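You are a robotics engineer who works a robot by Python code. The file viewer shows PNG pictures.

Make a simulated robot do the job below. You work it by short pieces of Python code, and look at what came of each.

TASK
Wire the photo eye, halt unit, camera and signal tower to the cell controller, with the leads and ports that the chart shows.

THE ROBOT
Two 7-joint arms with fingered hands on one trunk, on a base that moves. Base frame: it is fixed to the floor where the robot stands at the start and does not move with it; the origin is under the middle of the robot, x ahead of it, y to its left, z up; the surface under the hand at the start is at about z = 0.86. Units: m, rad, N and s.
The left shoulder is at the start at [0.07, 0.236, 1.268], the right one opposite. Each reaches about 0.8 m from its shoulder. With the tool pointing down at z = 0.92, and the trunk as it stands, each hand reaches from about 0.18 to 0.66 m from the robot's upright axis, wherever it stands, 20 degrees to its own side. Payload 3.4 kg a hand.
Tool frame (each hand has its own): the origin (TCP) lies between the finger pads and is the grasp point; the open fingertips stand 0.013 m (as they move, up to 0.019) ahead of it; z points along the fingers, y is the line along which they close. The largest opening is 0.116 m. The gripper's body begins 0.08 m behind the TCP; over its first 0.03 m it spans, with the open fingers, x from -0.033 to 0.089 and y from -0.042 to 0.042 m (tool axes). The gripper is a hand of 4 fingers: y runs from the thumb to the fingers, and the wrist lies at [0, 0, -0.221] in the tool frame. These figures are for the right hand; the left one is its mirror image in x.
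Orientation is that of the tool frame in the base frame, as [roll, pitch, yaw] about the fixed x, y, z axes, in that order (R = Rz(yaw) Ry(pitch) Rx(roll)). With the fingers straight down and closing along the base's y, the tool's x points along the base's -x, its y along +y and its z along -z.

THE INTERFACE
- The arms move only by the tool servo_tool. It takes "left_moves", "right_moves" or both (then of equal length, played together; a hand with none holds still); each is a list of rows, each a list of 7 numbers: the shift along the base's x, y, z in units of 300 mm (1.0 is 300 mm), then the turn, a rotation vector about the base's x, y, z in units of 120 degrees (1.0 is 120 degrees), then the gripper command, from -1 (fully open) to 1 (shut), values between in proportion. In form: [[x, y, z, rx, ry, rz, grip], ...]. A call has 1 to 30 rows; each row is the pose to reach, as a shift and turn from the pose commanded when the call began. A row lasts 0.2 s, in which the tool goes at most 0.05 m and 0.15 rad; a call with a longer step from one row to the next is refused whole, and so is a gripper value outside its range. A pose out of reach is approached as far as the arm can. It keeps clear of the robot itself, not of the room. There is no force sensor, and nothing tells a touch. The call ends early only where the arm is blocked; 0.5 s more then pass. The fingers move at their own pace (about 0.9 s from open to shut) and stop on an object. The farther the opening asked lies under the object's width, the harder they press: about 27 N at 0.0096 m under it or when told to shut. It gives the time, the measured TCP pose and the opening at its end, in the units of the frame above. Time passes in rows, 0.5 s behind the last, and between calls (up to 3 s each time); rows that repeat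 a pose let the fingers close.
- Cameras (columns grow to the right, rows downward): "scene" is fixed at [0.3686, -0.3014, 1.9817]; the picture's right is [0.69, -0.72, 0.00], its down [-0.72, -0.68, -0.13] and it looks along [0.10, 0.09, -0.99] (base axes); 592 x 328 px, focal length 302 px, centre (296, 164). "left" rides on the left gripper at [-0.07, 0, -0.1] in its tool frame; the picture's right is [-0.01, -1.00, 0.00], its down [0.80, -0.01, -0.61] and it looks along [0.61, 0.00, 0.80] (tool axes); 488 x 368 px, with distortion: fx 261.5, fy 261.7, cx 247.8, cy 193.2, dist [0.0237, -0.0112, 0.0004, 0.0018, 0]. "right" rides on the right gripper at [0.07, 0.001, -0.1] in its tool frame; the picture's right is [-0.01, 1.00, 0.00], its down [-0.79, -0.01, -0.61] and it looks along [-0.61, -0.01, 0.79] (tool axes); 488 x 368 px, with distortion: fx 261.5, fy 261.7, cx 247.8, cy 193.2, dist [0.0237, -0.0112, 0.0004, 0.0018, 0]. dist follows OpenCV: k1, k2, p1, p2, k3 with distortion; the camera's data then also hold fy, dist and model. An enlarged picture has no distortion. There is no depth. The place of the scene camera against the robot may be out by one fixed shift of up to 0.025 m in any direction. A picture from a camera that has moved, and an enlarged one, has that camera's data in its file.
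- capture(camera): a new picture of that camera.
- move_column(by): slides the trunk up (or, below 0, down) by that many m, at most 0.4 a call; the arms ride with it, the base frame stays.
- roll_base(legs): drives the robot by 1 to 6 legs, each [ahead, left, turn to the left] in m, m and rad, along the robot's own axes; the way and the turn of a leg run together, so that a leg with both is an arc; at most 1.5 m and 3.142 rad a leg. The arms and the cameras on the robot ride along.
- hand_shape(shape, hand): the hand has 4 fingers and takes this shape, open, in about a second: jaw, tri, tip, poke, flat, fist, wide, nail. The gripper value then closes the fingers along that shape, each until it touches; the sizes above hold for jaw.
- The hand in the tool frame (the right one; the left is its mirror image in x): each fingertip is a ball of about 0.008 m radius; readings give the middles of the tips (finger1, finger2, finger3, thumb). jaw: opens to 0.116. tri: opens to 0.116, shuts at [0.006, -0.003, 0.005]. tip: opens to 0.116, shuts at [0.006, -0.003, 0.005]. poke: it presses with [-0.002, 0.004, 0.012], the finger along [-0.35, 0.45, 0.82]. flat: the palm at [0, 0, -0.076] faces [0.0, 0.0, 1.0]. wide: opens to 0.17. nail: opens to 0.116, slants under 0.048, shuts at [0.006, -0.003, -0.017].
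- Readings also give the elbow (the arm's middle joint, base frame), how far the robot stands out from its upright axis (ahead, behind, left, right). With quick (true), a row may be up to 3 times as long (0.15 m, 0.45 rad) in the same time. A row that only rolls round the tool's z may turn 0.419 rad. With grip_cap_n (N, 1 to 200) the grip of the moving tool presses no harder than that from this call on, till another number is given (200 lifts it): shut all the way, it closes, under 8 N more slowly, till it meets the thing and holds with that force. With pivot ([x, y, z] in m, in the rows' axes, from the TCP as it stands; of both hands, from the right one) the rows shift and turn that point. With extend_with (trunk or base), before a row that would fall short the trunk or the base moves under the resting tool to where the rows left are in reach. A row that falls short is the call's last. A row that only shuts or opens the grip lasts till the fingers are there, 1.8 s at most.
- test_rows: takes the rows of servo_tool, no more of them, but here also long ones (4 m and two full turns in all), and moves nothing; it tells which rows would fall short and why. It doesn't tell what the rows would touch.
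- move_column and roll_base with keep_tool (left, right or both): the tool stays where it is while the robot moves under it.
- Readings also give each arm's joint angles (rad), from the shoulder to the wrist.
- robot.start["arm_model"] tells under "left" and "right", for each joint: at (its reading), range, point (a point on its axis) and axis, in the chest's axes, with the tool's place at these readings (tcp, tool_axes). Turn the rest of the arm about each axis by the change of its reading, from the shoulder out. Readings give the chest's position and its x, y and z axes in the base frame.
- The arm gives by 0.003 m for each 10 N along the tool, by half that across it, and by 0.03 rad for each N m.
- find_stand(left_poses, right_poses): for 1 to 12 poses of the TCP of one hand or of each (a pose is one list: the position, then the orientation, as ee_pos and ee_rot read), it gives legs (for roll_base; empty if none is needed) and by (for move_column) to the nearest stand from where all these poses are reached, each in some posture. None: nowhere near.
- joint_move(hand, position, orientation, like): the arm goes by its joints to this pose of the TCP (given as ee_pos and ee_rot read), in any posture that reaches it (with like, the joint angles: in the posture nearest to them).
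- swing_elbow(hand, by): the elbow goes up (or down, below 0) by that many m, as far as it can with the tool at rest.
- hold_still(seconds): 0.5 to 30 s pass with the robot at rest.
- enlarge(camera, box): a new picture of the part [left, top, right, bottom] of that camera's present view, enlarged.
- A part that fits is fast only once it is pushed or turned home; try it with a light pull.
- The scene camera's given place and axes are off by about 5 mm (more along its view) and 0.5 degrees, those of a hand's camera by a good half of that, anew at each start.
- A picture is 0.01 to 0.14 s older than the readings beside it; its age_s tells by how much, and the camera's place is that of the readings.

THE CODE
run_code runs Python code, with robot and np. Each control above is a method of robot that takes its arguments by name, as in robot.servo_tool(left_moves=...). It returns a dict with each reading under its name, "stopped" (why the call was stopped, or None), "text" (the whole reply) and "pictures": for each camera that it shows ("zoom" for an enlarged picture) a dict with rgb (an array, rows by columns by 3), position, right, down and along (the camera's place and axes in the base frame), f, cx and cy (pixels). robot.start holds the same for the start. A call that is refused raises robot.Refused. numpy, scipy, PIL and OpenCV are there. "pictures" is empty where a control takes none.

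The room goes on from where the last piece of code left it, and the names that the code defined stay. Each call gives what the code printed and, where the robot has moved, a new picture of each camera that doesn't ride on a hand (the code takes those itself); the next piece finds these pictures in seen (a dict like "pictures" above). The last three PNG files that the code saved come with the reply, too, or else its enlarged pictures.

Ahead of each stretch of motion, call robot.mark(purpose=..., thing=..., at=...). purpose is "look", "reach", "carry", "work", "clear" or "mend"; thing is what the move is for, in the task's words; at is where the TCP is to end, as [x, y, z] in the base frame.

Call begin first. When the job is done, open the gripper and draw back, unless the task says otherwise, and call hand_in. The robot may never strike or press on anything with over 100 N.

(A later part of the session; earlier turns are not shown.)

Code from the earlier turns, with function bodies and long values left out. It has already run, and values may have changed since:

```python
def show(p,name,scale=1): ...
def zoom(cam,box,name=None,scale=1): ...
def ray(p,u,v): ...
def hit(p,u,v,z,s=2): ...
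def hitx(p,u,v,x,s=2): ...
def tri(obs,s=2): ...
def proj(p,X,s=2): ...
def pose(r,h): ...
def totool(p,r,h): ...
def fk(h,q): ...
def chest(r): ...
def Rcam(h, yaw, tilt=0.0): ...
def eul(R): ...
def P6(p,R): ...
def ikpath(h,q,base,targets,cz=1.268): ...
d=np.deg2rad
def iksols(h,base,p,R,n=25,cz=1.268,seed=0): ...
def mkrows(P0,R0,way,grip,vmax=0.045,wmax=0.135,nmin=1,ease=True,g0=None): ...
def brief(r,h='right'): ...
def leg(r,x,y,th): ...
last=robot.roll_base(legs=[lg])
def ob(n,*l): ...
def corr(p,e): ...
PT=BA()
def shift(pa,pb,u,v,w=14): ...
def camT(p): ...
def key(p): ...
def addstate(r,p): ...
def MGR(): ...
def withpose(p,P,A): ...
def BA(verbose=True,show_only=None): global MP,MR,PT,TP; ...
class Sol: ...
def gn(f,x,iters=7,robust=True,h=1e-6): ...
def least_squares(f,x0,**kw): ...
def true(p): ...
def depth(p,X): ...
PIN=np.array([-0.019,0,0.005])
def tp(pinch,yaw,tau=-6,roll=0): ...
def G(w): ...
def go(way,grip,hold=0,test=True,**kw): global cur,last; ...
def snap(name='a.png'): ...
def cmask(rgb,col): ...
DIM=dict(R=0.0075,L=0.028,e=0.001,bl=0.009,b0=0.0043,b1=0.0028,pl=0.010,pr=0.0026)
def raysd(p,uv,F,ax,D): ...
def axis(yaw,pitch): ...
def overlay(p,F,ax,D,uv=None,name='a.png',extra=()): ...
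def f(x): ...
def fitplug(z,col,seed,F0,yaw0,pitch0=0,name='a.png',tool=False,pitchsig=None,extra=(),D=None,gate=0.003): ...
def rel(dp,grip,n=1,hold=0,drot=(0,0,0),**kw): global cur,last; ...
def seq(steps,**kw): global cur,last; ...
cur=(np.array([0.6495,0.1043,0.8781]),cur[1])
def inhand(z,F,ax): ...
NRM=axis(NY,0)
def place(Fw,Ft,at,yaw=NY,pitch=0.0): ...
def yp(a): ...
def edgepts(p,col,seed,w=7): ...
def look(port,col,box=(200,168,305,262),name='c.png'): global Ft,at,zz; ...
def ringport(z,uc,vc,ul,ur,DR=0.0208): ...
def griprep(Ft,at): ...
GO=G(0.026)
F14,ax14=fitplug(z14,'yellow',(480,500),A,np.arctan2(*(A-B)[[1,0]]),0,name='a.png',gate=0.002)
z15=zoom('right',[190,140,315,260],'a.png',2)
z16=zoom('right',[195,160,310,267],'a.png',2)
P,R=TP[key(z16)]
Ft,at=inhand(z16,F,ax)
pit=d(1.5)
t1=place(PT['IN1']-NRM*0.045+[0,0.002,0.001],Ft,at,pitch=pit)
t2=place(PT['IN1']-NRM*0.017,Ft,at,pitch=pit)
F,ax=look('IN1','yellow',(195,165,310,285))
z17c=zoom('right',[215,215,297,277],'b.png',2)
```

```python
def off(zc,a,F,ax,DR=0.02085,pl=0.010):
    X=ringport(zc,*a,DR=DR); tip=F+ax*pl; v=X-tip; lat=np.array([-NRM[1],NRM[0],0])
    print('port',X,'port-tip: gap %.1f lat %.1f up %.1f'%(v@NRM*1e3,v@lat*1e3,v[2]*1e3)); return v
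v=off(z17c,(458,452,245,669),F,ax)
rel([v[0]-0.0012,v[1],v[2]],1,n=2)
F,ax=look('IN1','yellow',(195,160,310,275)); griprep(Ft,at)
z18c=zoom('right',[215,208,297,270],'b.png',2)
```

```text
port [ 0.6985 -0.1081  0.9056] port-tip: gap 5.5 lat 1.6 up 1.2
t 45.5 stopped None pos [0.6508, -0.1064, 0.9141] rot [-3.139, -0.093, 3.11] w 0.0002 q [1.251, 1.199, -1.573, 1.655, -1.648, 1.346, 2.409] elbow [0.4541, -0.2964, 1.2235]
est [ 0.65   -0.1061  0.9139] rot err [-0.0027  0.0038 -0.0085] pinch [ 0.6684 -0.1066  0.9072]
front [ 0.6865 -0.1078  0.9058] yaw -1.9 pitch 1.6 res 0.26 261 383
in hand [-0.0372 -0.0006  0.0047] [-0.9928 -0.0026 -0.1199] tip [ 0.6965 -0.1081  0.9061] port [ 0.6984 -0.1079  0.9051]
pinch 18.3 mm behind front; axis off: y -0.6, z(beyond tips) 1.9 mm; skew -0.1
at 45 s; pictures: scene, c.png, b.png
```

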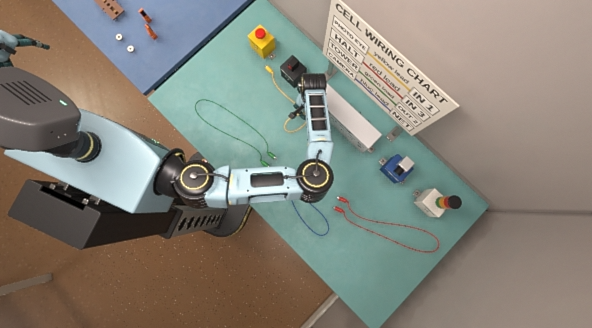

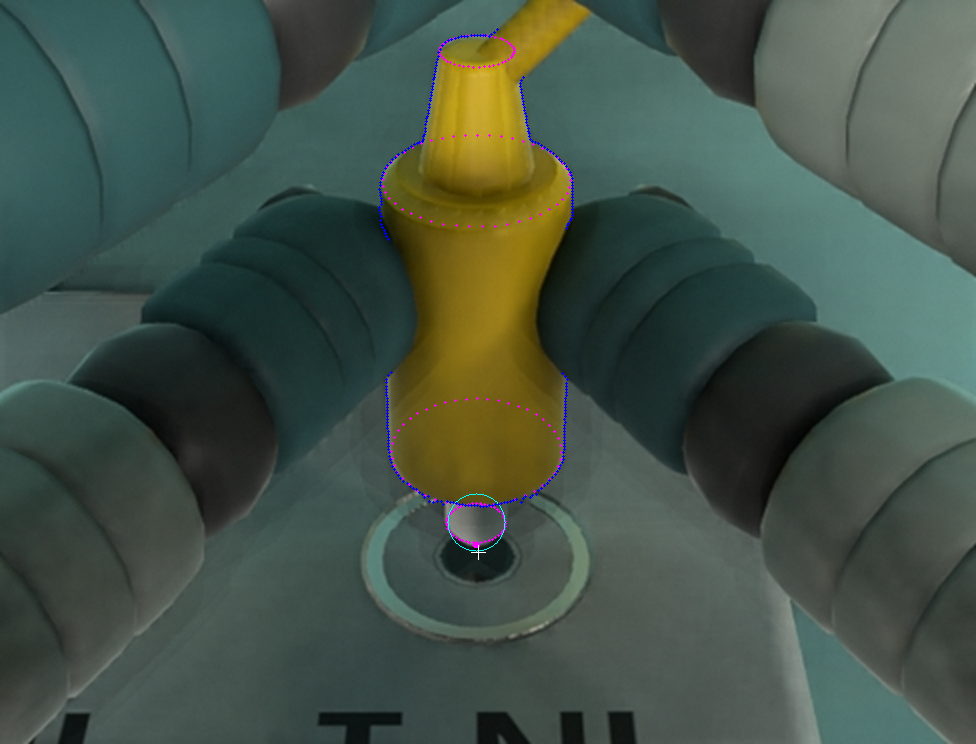

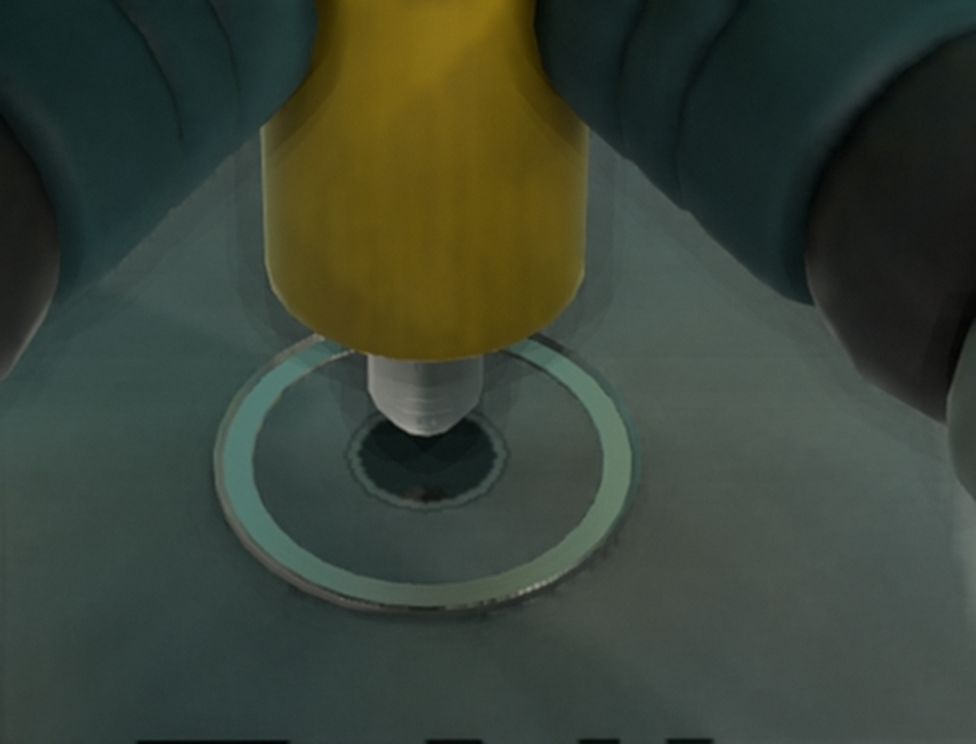

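```python
v=off(z18c,(426,455,212,640),F,ax)
robot.mark(purpose='work',thing='press yellow plug into IN 1',at=list(map(float,cur[0]+[0.014,0,0])))
rel([0.0045,-0.0001,-0.0002],1,n=2)
F,ax=look('IN1','yellow',(195,160,310,275)); griprep(Ft,at)
z19c=zoom('right',[215,208,297,270],'b.png',2)
```

```text
port [ 0.6977 -0.1081  0.9063] port-tip: gap 1.2 lat 0.1 up 0.2
t 46.3 stopped None pos [0.655, -0.1059, 0.9134] rot [-3.137, -0.094, 3.112] w 0.0002 q [1.251, 1.185, -1.571, 1.63, -1.644, 1.347, 2.398] elbow [0.4544, -0.298, 1.2239]
est [ 0.6543 -0.1059  0.9132] rot err [-0.0053  0.0058 -0.0079] pinch [ 0.6727 -0.1064  0.9065]
front [ 0.6907 -0.1078  0.905 ] yaw -2.3 pitch 1.5 res 0.25 261 382
in hand [-0.0371 -0.0008  0.0047] [-0.9926 -0.0108 -0.1209] tip [ 0.7007 -0.1082  0.9053] port [ 0.6984 -0.1079  0.9051]
pinch 18.2 mm behind front; axis off: y -0.6, z(beyond tips) 1.9 mm; skew -0.6
at 46 s; pictures: scene, c.png, b.png
```

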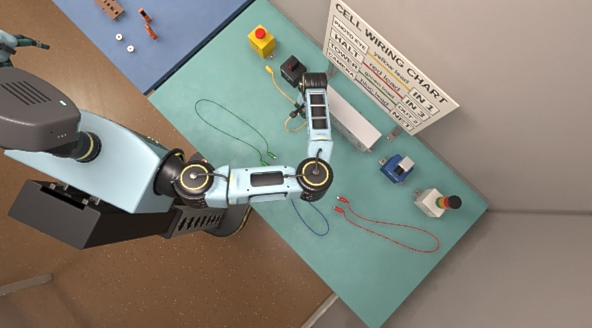

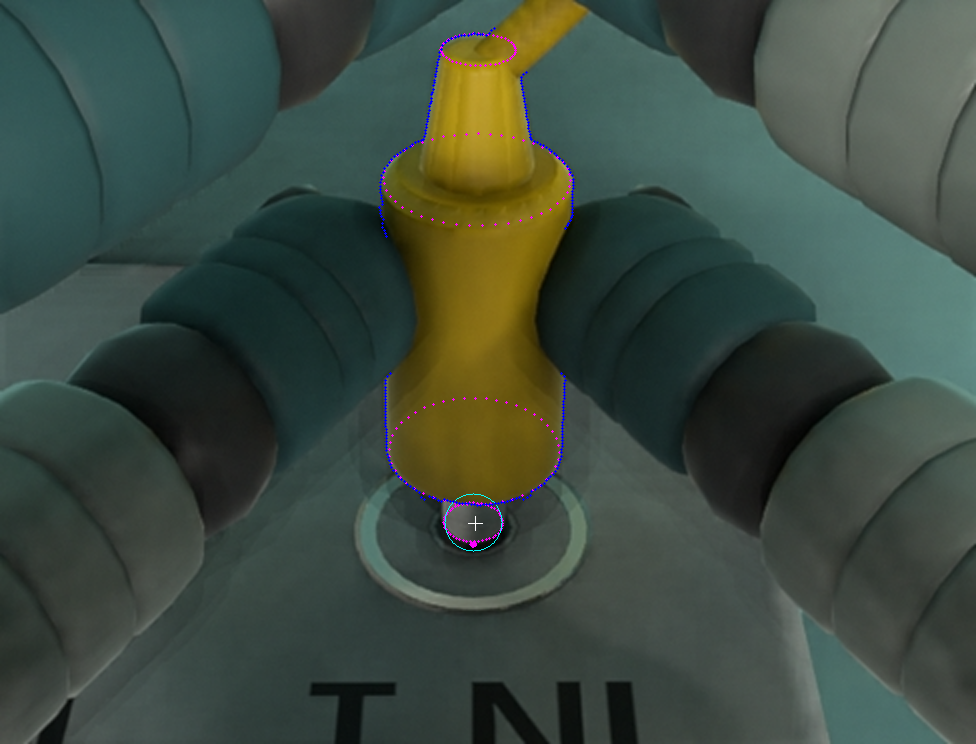

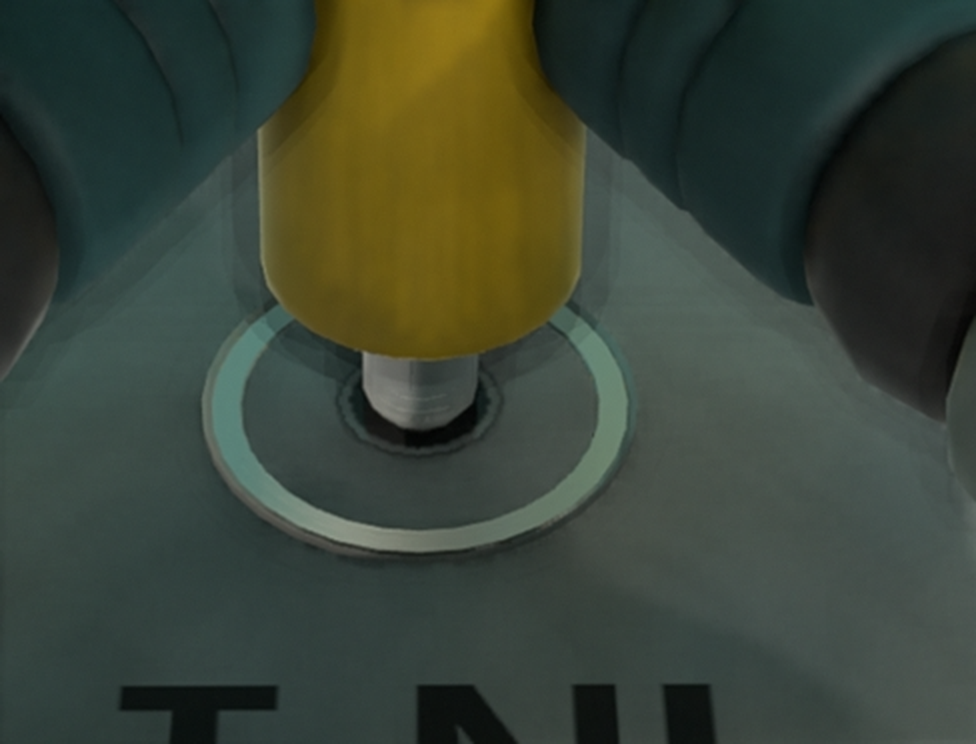

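```python
v=off(z19c,(419,403,202,637),F,ax)
rel([0.004,-0.0001,0.0003],1,n=2)
F,ax=look('IN1','yellow',(195,160,310,275)); griprep(Ft,at)
z20c=zoom('right',[215,208,297,270],'b.png',2); print(last['right_fingertips'])
```

```text
port [ 0.6981 -0.1081  0.906 ] port-tip: gap -2.6 lat 0.0 up 0.7
t 47.1 stopped None pos [0.656, -0.1058, 0.9129] rot [-3.137, -0.094, 3.114] w 0.0002 q [1.251, 1.178, -1.571, 1.614, -1.641, 1.351, 2.388] elbow [0.4552, -0.295, 1.2247]
est [ 0.656  -0.1052  0.9128] rot err [-0.0048  0.0059 -0.0063] pinch [ 0.6744 -0.1057  0.906 ]
front [ 0.6921 -0.1069  0.9043] yaw -1.9 pitch 0.1 res 0.25 260 379
in hand [-0.0368 -0.0007  0.005 ] [-0.9954 -0.0051 -0.0961] tip [ 0.7021 -0.1073  0.9043] port [ 0.6984 -0.1079  0.9051]
pinch 17.9 mm behind front; axis off: y -0.6, z(beyond tips) 1.8 mm; skew -0.3
[[0.0184, 0.0065, 0.0041], [-0.0185, 0.0107, 0.0042], [-0.0192, -0.0116, 0.0036], [0.0193, -0.0029, 0.004]]
at 47 s; pictures: scene, c.png, b.png
```

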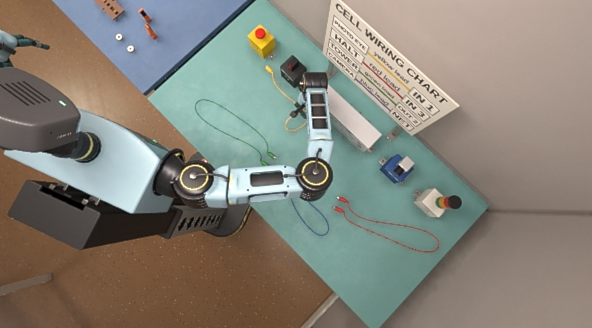

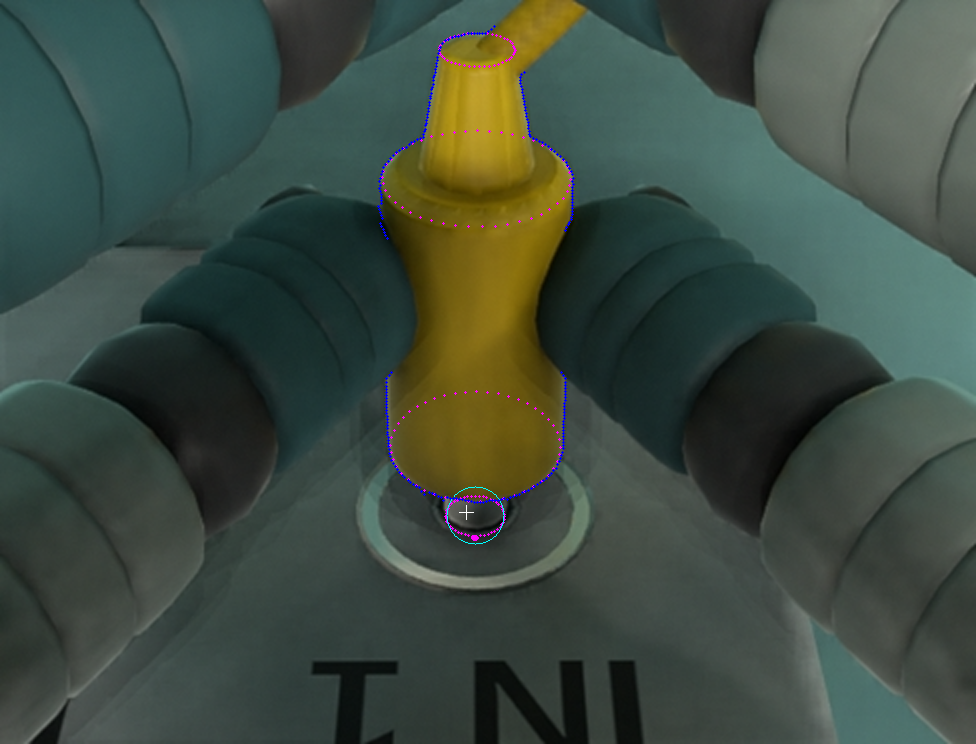

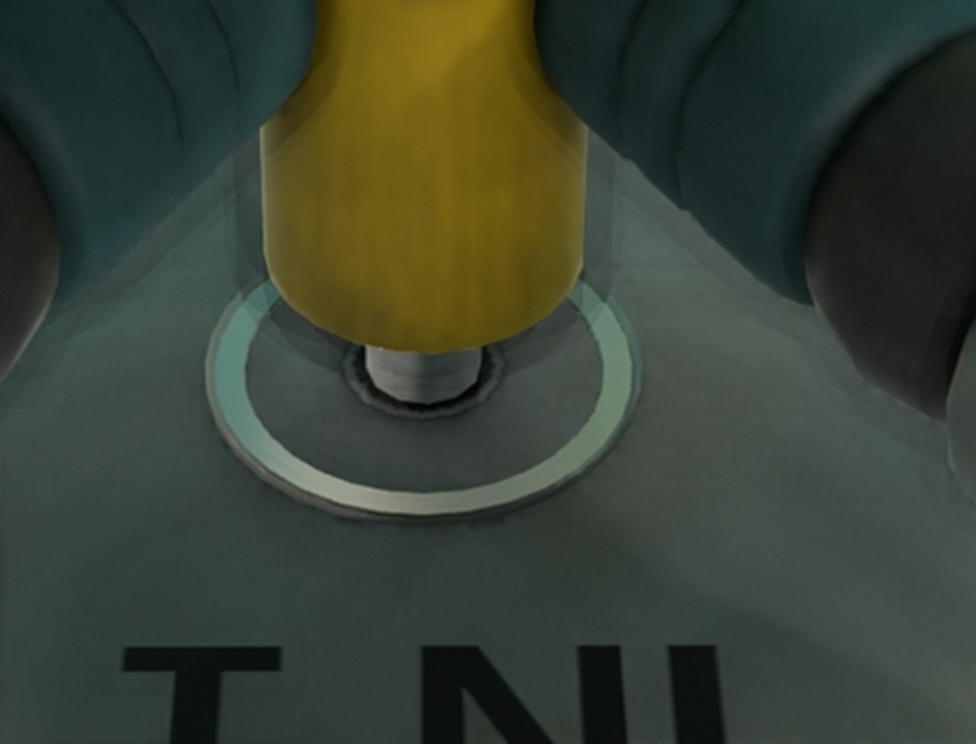

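```python
rel([0.0045,-0.0001,0.0002],1,n=2)
F,ax=look('IN1','yellow',(195,160,310,275)); griprep(Ft,at)
z21c=zoom('right',[215,200,297,262],'b.png',2); print(last['right_fingertips'])
```

```text
t 47.9 stopped None pos [0.6582, -0.1053, 0.9146] rot [-3.137, -0.096, 3.114] w 0.0002 q [1.253, 1.168, -1.567, 1.597, -1.637, 1.356, 2.379] elbow [0.4557, -0.2961, 1.2242]
est [ 0.6582 -0.1056  0.9142] rot err [-0.0055  0.0074 -0.0048] pinch [ 0.6767 -0.1061  0.9074]
front [ 0.6941 -0.1072  0.9054] yaw -1.8 pitch -0.7 res 0.30 258 379
in hand [-0.0366 -0.0007  0.0054] [-0.9964 -0.0046 -0.0842] tip [ 0.7041 -0.1075  0.9052] port [ 0.6984 -0.1079  0.9051]
pinch 17.7 mm behind front; axis off: y -0.6, z(beyond tips) 1.8 mm; skew -0.3
[[0.0184, 0.0065, 0.0041], [-0.0185, 0.0107, 0.0042], [-0.0192, -0.0116, 0.0036], [0.0193, -0.0029, 0.004]]
at 48 s; pictures: scene, c.png, b.png
```

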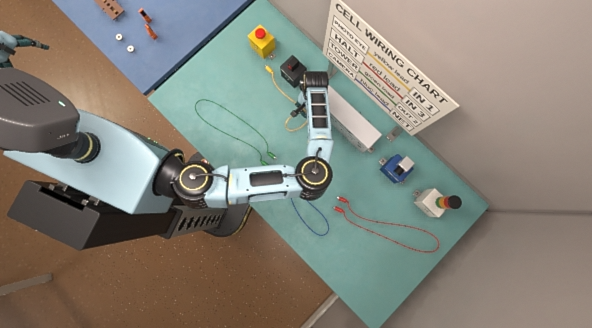

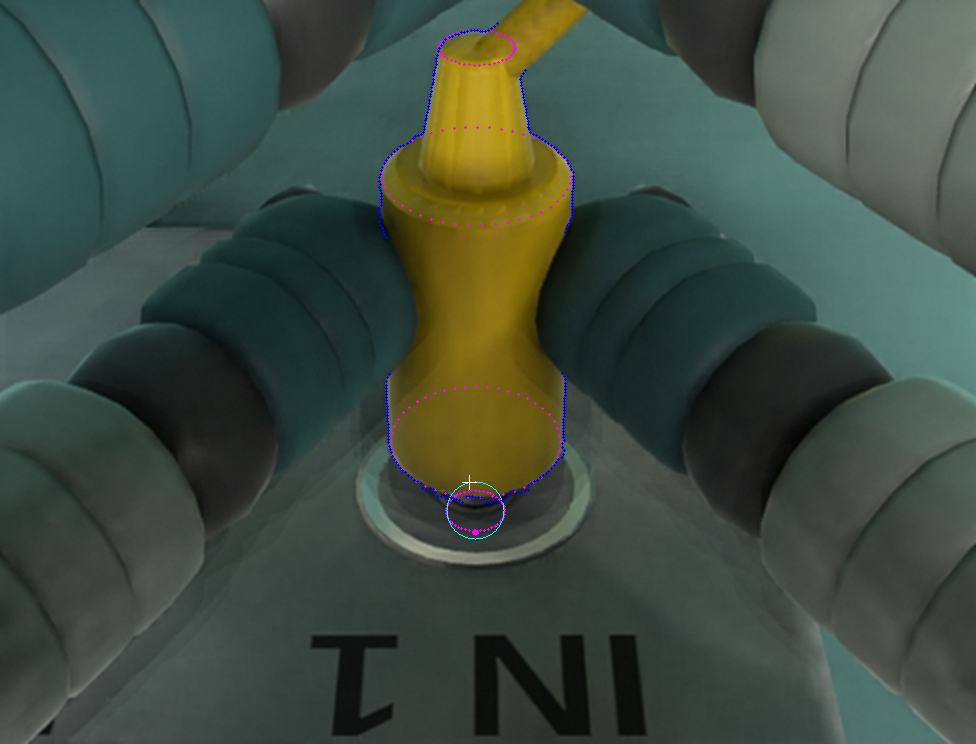

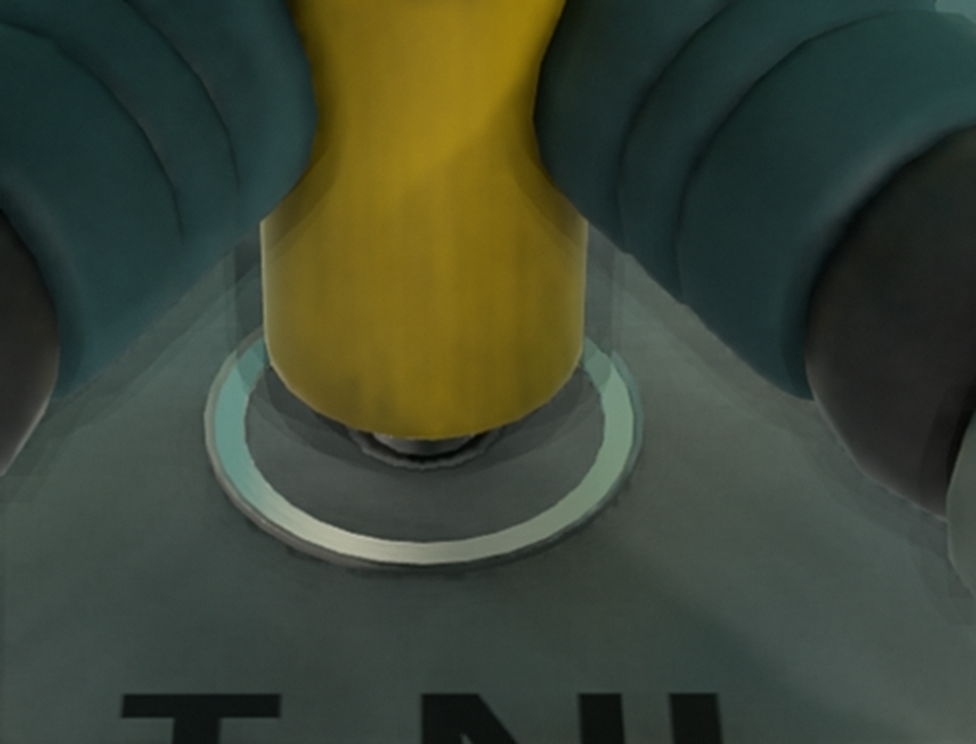

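```python
rel([0.0045,-0.0001,-0.0006],1,n=2)
F,ax=look('IN1','yellow',(195,160,310,275)); griprep(Ft,at)
z22c=zoom('right',[215,200,297,262],'b.png',2); print(last['right_fingertips'])
```

```text
t 48.8 stopped None pos [0.6628, -0.1066, 0.9142] rot [-3.137, -0.099, 3.112] w 0.0002 q [1.253, 1.157, -1.566, 1.576, -1.634, 1.36, 2.367] elbow [0.4583, -0.2912, 1.2225]
est [ 0.6625 -0.1061  0.9142] rot err [-0.0045  0.0102 -0.0067] pinch [ 0.6809 -0.1067  0.9074]
front [ 0.6983 -0.1077  0.9052] yaw -1.4 pitch -1.0 res 0.35 260 376
in hand [-0.0365 -0.0005  0.0055] [-0.9967  0.0037 -0.0817] tip [ 0.7083 -0.1079  0.905 ] port [ 0.6984 -0.1079  0.9051]
pinch 17.6 mm behind front; axis off: y -0.5, z(beyond tips) 1.9 mm; skew 0.2
[[0.0184, 0.0065, 0.0041], [-0.0185, 0.0107, 0.0042], [-0.0192, -0.0116, 0.0036], [0.0193, -0.0029, 0.004]]
at 49 s; pictures: scene, c.png, b.png
```

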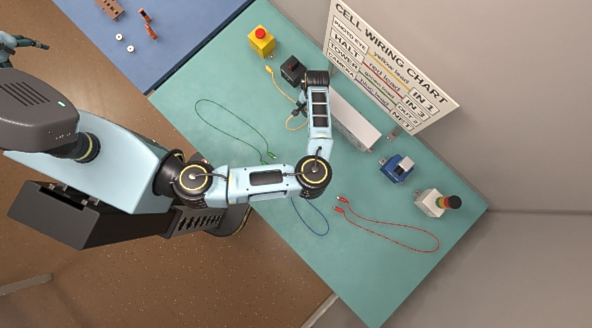

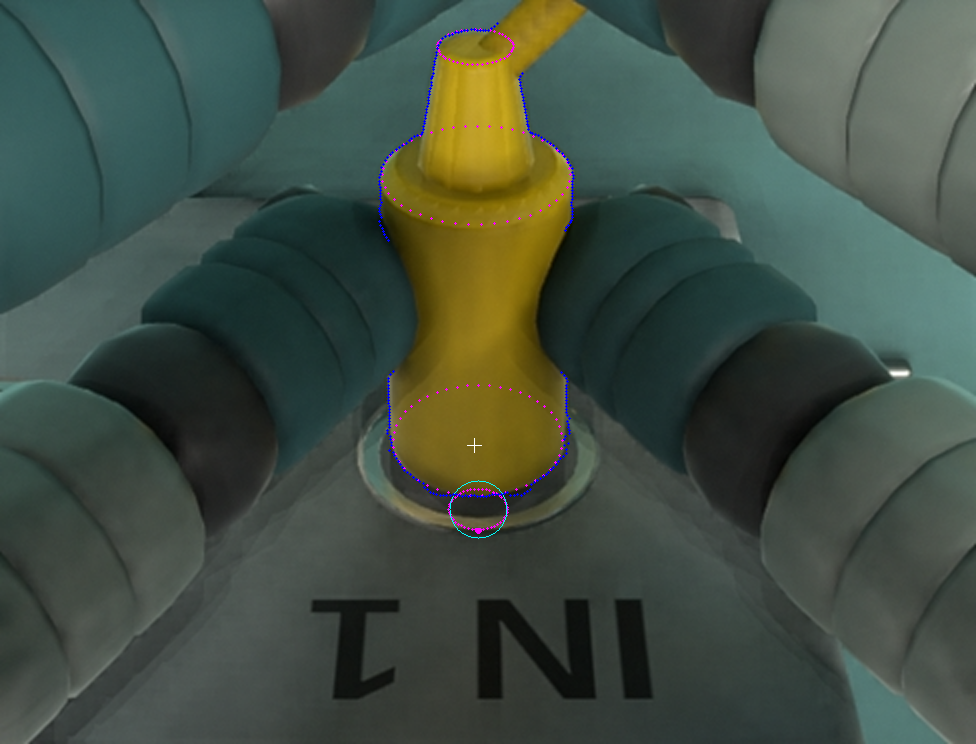

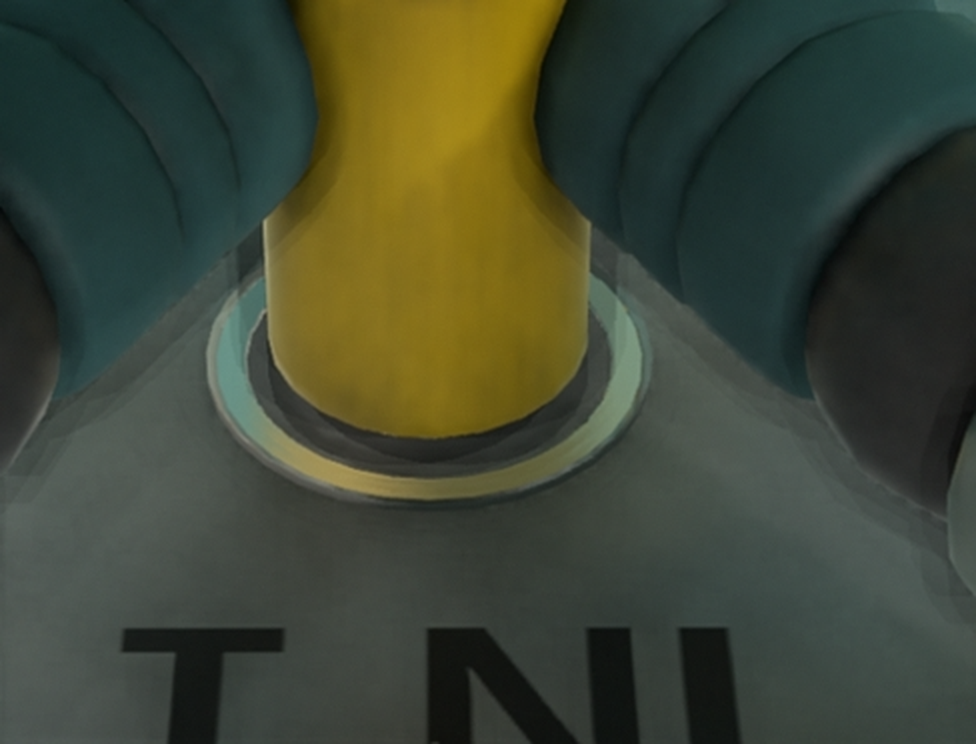

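```python
rel([0.003,-0.0001,-0.0002],1,n=1)
F,ax=look('IN1','yellow',(195,160,310,275)); griprep(Ft,at)
z23c=zoom('right',[215,200,297,262],'b.png',2); print(last['right_fingertips'],cur[0])
```

```text
t 49.4 stopped None pos [0.6633, -0.1069, 0.9154] rot [-3.136, -0.098, 3.115] w 0.0002 q [1.253, 1.152, -1.564, 1.564, -1.632, 1.36, 2.358] elbow [0.4595, -0.2909, 1.2244]
est [ 0.6633 -0.1068  0.9146] rot err [-0.0053  0.01   -0.0048] pinch [ 0.6817 -0.1073  0.9077]
front [ 0.6989 -0.1081  0.9056] yaw -1.1 pitch -0.6 res 0.29 252 375
in hand [-0.0364 -0.0004  0.0054] [-0.9961  0.0063 -0.0884] tip [ 0.7089 -0.1083  0.9055] port [ 0.6984 -0.1079  0.9051]
pinch 17.4 mm behind front; axis off: y -0.5, z(beyond tips) 2.0 mm; skew 0.4
[[0.0184, 0.0065, 0.0041], [-0.0185, 0.0107, 0.0042], [-0.0192, -0.0116, 0.0036], [0.0193, -0.0029, 0.004]] [ 0.6698 -0.1051  0.9133]
at 49 s; pictures: scene, c.png, b.png
```

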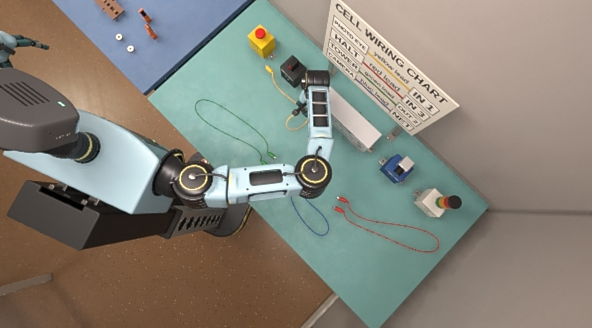

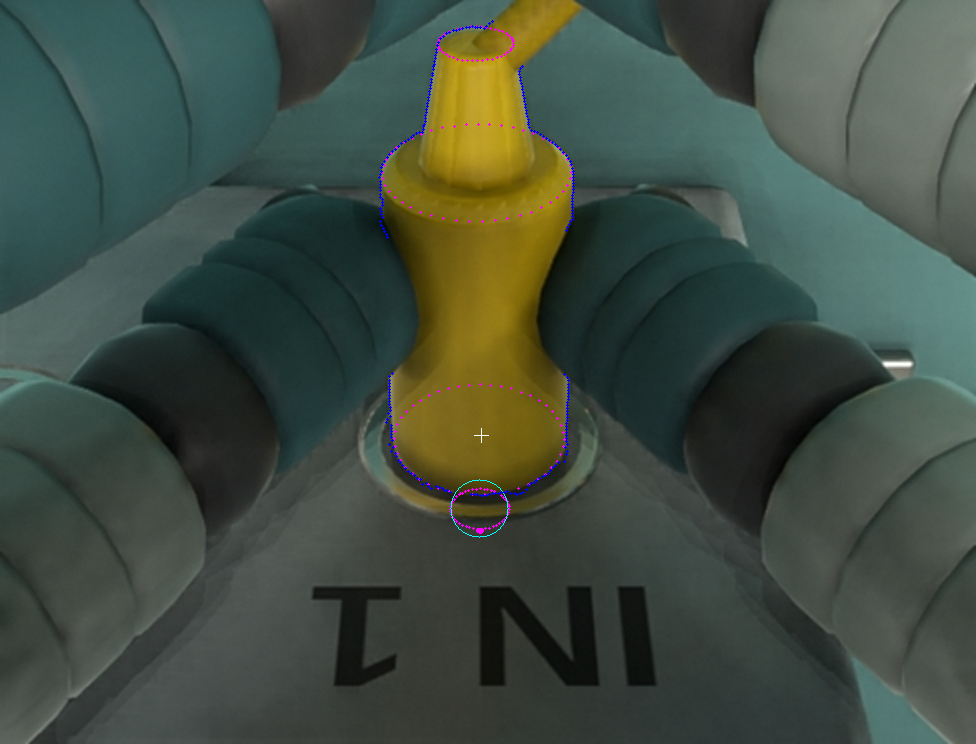

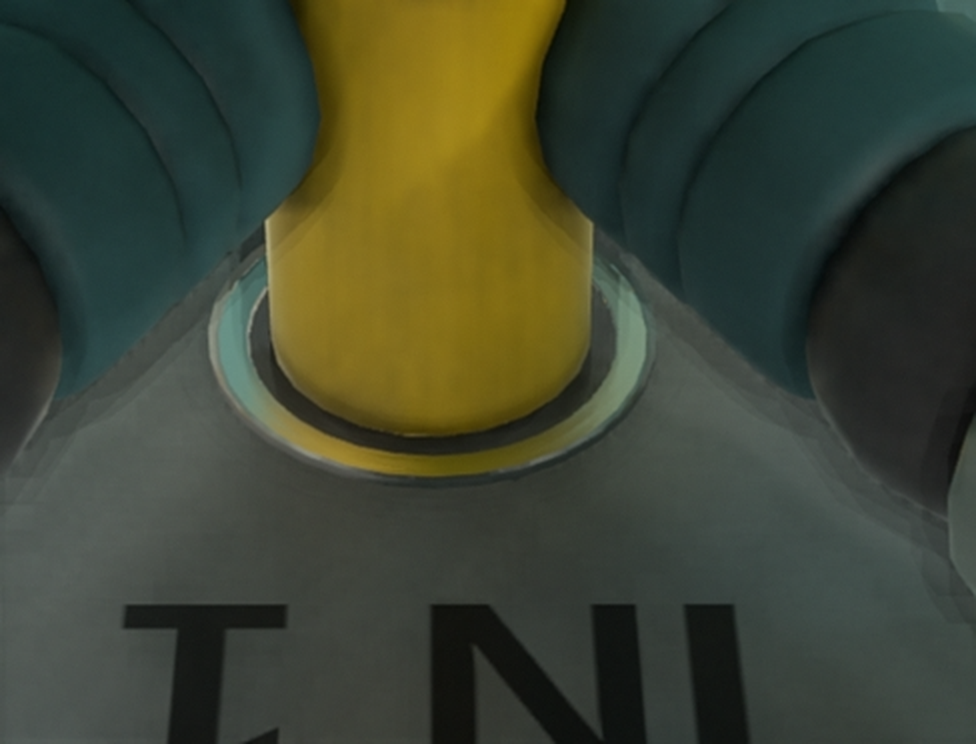

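```python
robot.mark(purpose='work',thing='light pull on yellow plug in IN 1',at=list(map(float,cur[0]+[-0.0095,0,0])))
rel([-0.0095,0.0002,0.0],1,n=2)
F,ax=look('IN1','yellow',(195,160,310,275),name=None); griprep(Ft,at)
z24c=zoom('right',[215,200,297,262],'b.png',2); print(cur[0])
```

```text
t 50.1 stopped None pos [0.6622, -0.1076, 0.9134] rot [-3.138, -0.093, 3.114] w 0.0002 q [1.251, 1.171, -1.564, 1.597, -1.642, 1.353, 2.377] elbow [0.4583, -0.2918, 1.2216]
est [ 0.6619 -0.1076  0.9133] rot err [-0.0041  0.0046 -0.005 ] pinch [ 0.6804 -0.1081  0.9066]
front [ 0.6985 -0.109   0.9048] yaw -1.3 pitch 0.4 res 0.32 260 380
in hand [-0.0372 -0.0004  0.0051] [-0.995   0.0044 -0.0997] tip [ 0.7085 -0.1092  0.9049] port [ 0.6984 -0.1079  0.9051]
pinch 18.3 mm behind front; axis off: y -0.5, z(beyond tips) 1.9 mm; skew 0.3
[ 0.6603 -0.1049  0.9133]
at 50 s; pictures: scene, b.png
```

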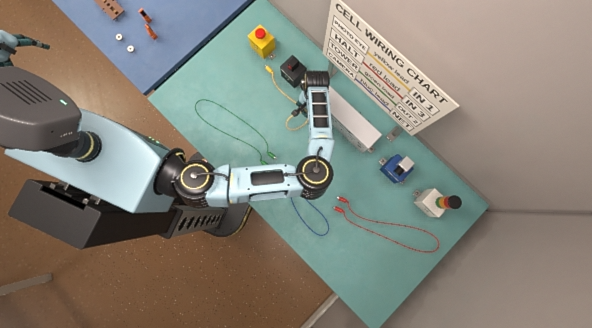

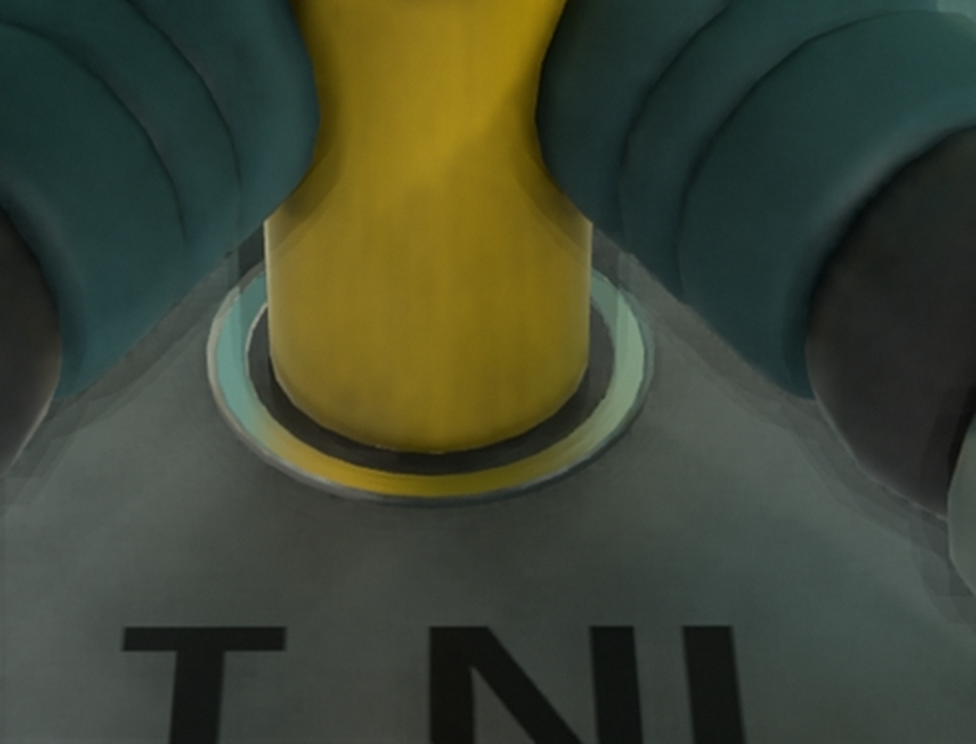

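```python
rel([-0.0018,0,0],1,n=1)
snap(None); z25c=zoom('right',[215,200,297,262],'b.png',2); print(cur[0])
zoom('scene',[245,50,315,100],'a.png',2)
```

```text
t 50.6 stopped None pos [0.6619, -0.1074, 0.9133] rot [-3.138, -0.092, 3.114] w 0.0002 q [1.251, 1.175, -1.562, 1.607, -1.644, 1.351, 2.382] elbow [0.4573, -0.2943, 1.2268]
est [ 0.6612 -0.1073  0.913 ] rot err [-0.0034  0.0027 -0.0056] pinch [ 0.6796 -0.1078  0.9063]
[ 0.6585 -0.1049  0.9133]
at 51 s; pictures: scene, b.png, a.png
```

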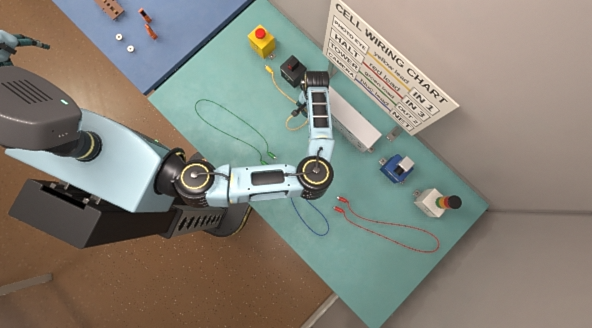

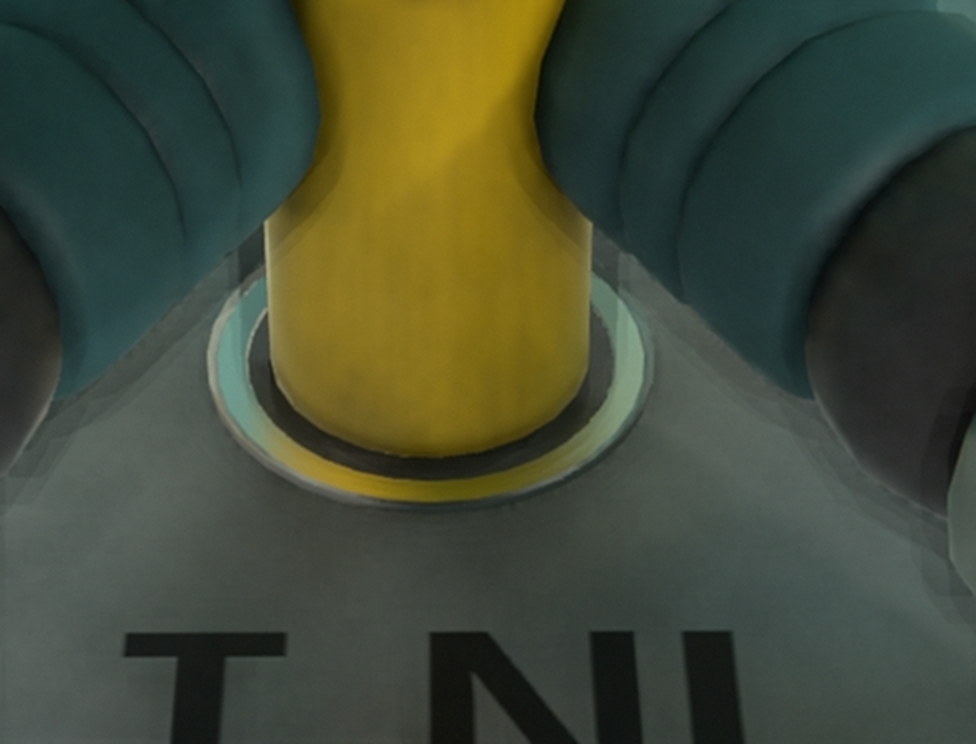

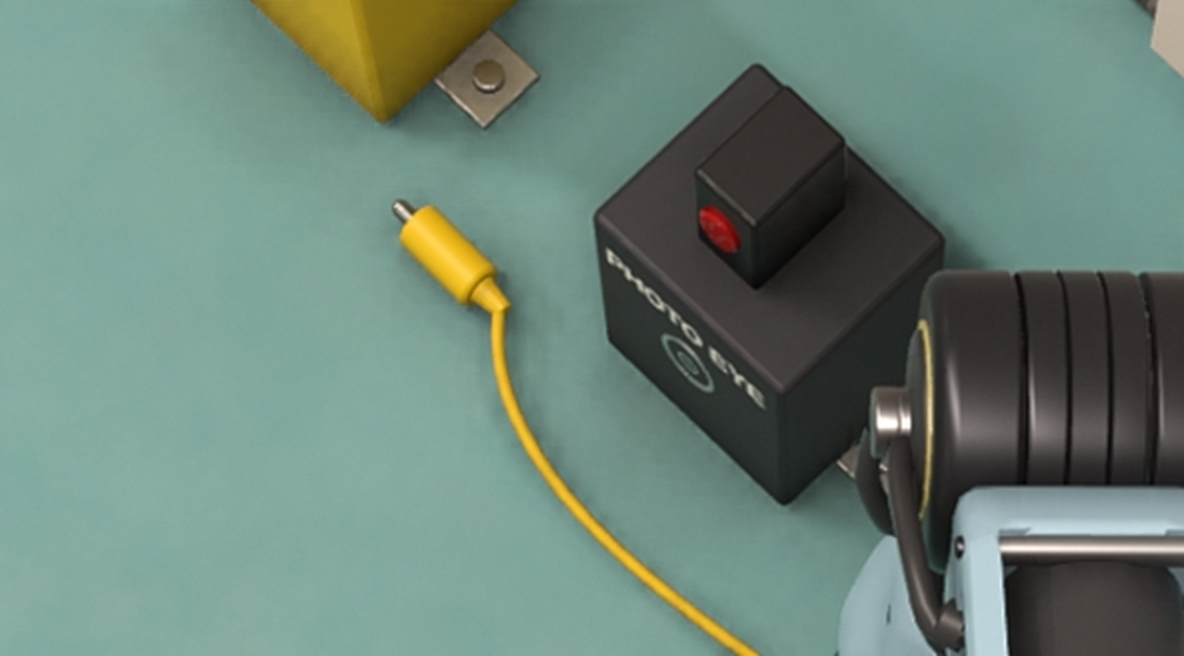

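```python
robot.mark(purpose='clear',thing='yellow plug in IN 1',at=list(map(float,cur[0]+[-0.01,0,0.03])))
GO=G(0.024)
rel([0.001,-0.001,0],GO,hold=1)
robot.mark(purpose='reach',thing='yellow lead, second plug',at=list(map(float,tp([0.6897,0.127,0.868],91.5,-8)[0])))
go([tp([0.668,-0.105,0.935],0,-5),tp([0.635,-0.01,0.945],40,-6),tp([0.638,0.112,0.92],88,-8),tp([0.672,0.129,0.90],91.5,-8),tp([0.6895,0.1285,0.890],91.5,-8)],GO,vmax=0.035)
R26=snap(); z26=zoom('right',[190,135,315,245],'b.png',2)
F,ax=fitplug(z26,'yellow',None,[0.690,0.143,0.8675],d(88.5),name='c.png'); Ft,at=inhand(z26,F,ax); griprep(Ft,at)
```

```text
t 51.7 stopped None pos [0.6591, -0.106, 0.9131] rot [-3.137, -0.093, 3.113] w 0.0251 q [1.25, 1.176, -1.564, 1.607, -1.642, 1.353, 2.382] elbow [0.4566, -0.299, 1.2233]
t 55.5 stopped None pos [0.6903, 0.1103, 0.8956] rot [-3.141, -0.145, -1.549] w 0.0251 q [1.312, 0.407, -1.649, 1.1, -1.78, 1.428, 1.061] elbow [0.5242, -0.1041, 1.2009]
16 rows; want [0.69   0.1104 0.8976]
est [0.6901 0.1101 0.8953] rot err [-0.006  -0.0016 -0.0039] pinch [0.6897 0.1281 0.8876]
front [0.6898 0.1434 0.8666] yaw 87.4 pitch 0.0 res 0.21 340 417
pinch 18.4 mm behind front; axis off: y 0.9, z(beyond tips) 21.3 mm; skew -3.9
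at 56 s; pictures: scene, a.png, b.png, c.png
```

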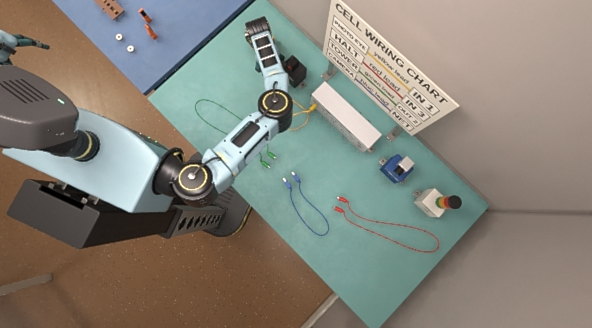

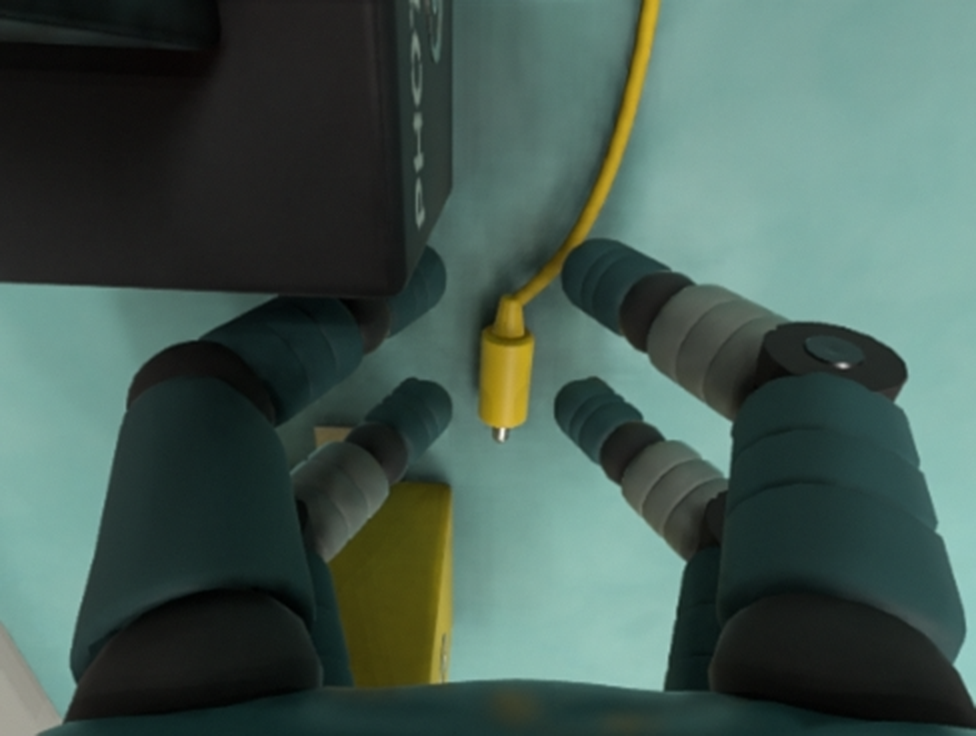

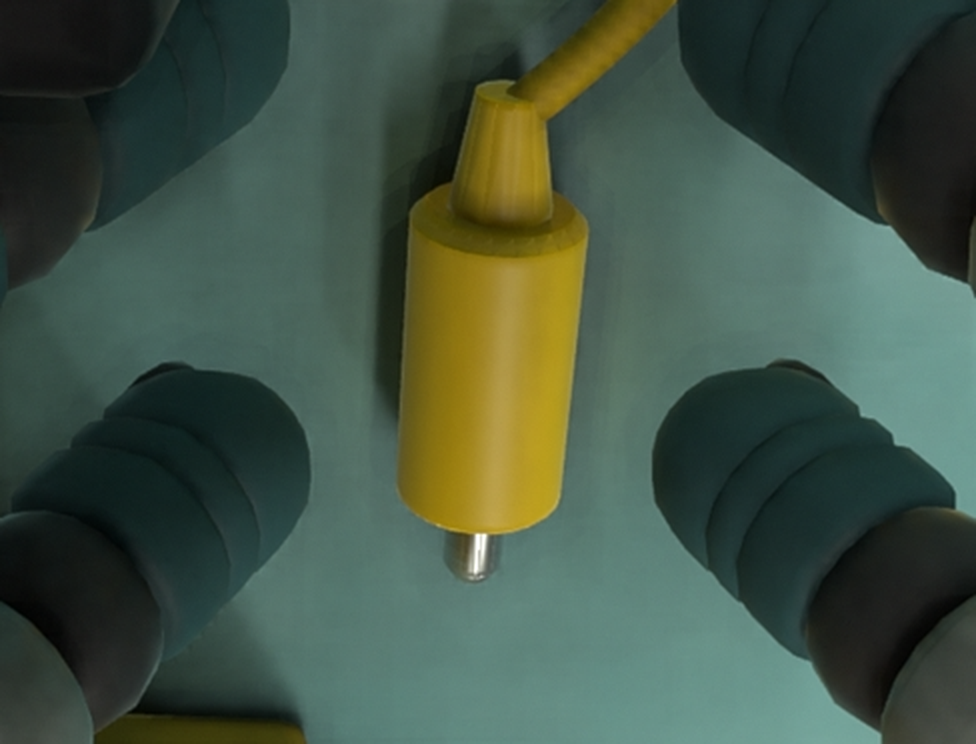

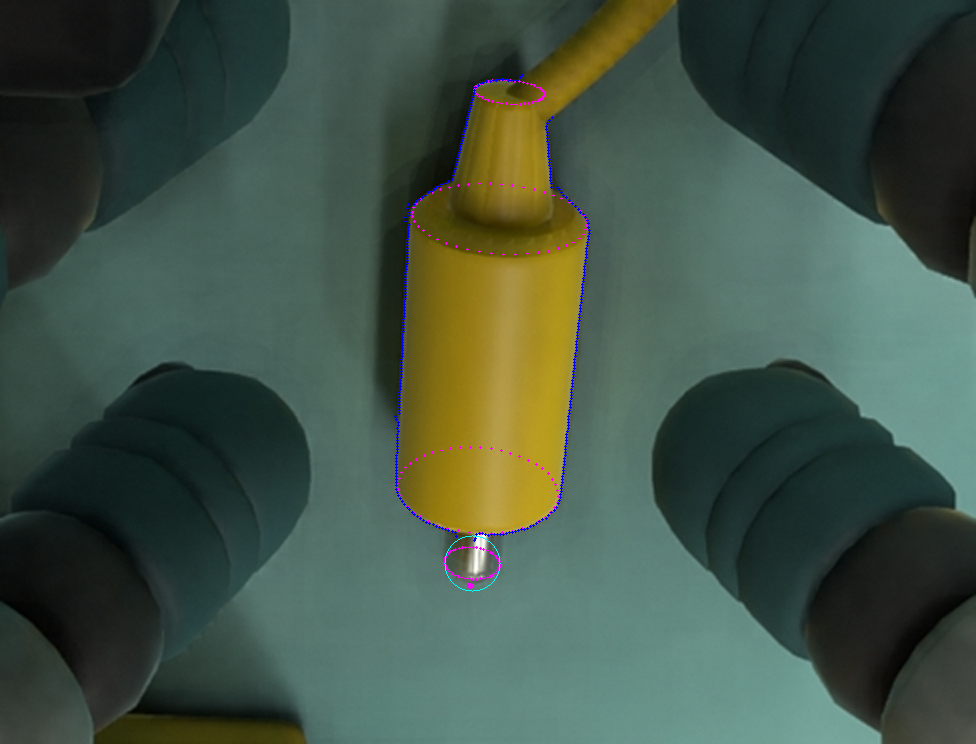

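```python
DIM.update(pl=0.009)
go([tp([0.6887,0.1277,0.8668],90.3,-8)],GO,vmax=0.011)
snap(None); z27=zoom('right',[190,140,315,260],'a.png',2)
F,ax=fitplug(z27,'yellow',None,F,*yp(ax),name=None,gate=0.002); Ft,at=inhand(z27,F,ax); griprep(Ft,at)
def gripok(Ft,at,lo=0.014,hi=0.0215,hmax=0.0022):
    s=(PIN[0]-Ft[0])/at[0]; c=Ft+at*s; return lo<-s<hi and abs(c[1])<0.0022 and c[2]-PIN[2]<hmax and abs(at[1])<0.09
if gripok(Ft,at):
    rel([0,0,0],1,hold=1)
    snap(None); z28=zoom('right',[195,155,310,267],'b.png',2); P,R=TP[key(z28)]
    F,ax=fitplug(z28,'yellow',None,P+R@Ft,*yp(R@at),name=None,gate=0.002); Ft,at=inhand(z28,F,ax); griprep(Ft,at)
```

```text
t 56.8 stopped None pos [0.688, 0.1086, 0.8767] rot [-3.135, -0.143, -1.571] w 0.025 q [1.278, 0.391, -1.658, 1.065, -1.794, 1.389, 1.075] elbow [0.5174, -0.0993, 1.192]
4 rows; want [0.6888 0.1096 0.8744]
est [0.6877 0.1096 0.877 ] rot err [-0.0028 -0.0062 -0.0035] pinch [0.6878 0.1277 0.8694]
front [0.6888 0.1427 0.8677] yaw 86.9 pitch -0.2 res 0.23 343 446
pinch 15.3 mm behind front; axis off: y -0.2, z(beyond tips) 1.7 mm; skew -3.2
t 58.9 stopped None pos [0.6869, 0.1099, 0.8774] rot [-3.136, -0.14, -1.571] w 0.0 q [1.278, 0.391, -1.656, 1.065, -1.794, 1.386, 1.073] elbow [0.5174, -0.0993, 1.192]
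est [0.6875 0.1105 0.8769] rot err [ 0.0013 -0.0064 -0.0043] pinch [0.6876 0.1286 0.8693]
front [0.6859 0.1438 0.8679] yaw 97.3 pitch -0.1 res 0.39 279 414
pinch 15.5 mm behind front; axis off: y -0.3, z(beyond tips) 1.4 mm; skew 7.3
at 59 s; pictures: scene, a.png, b.png
```

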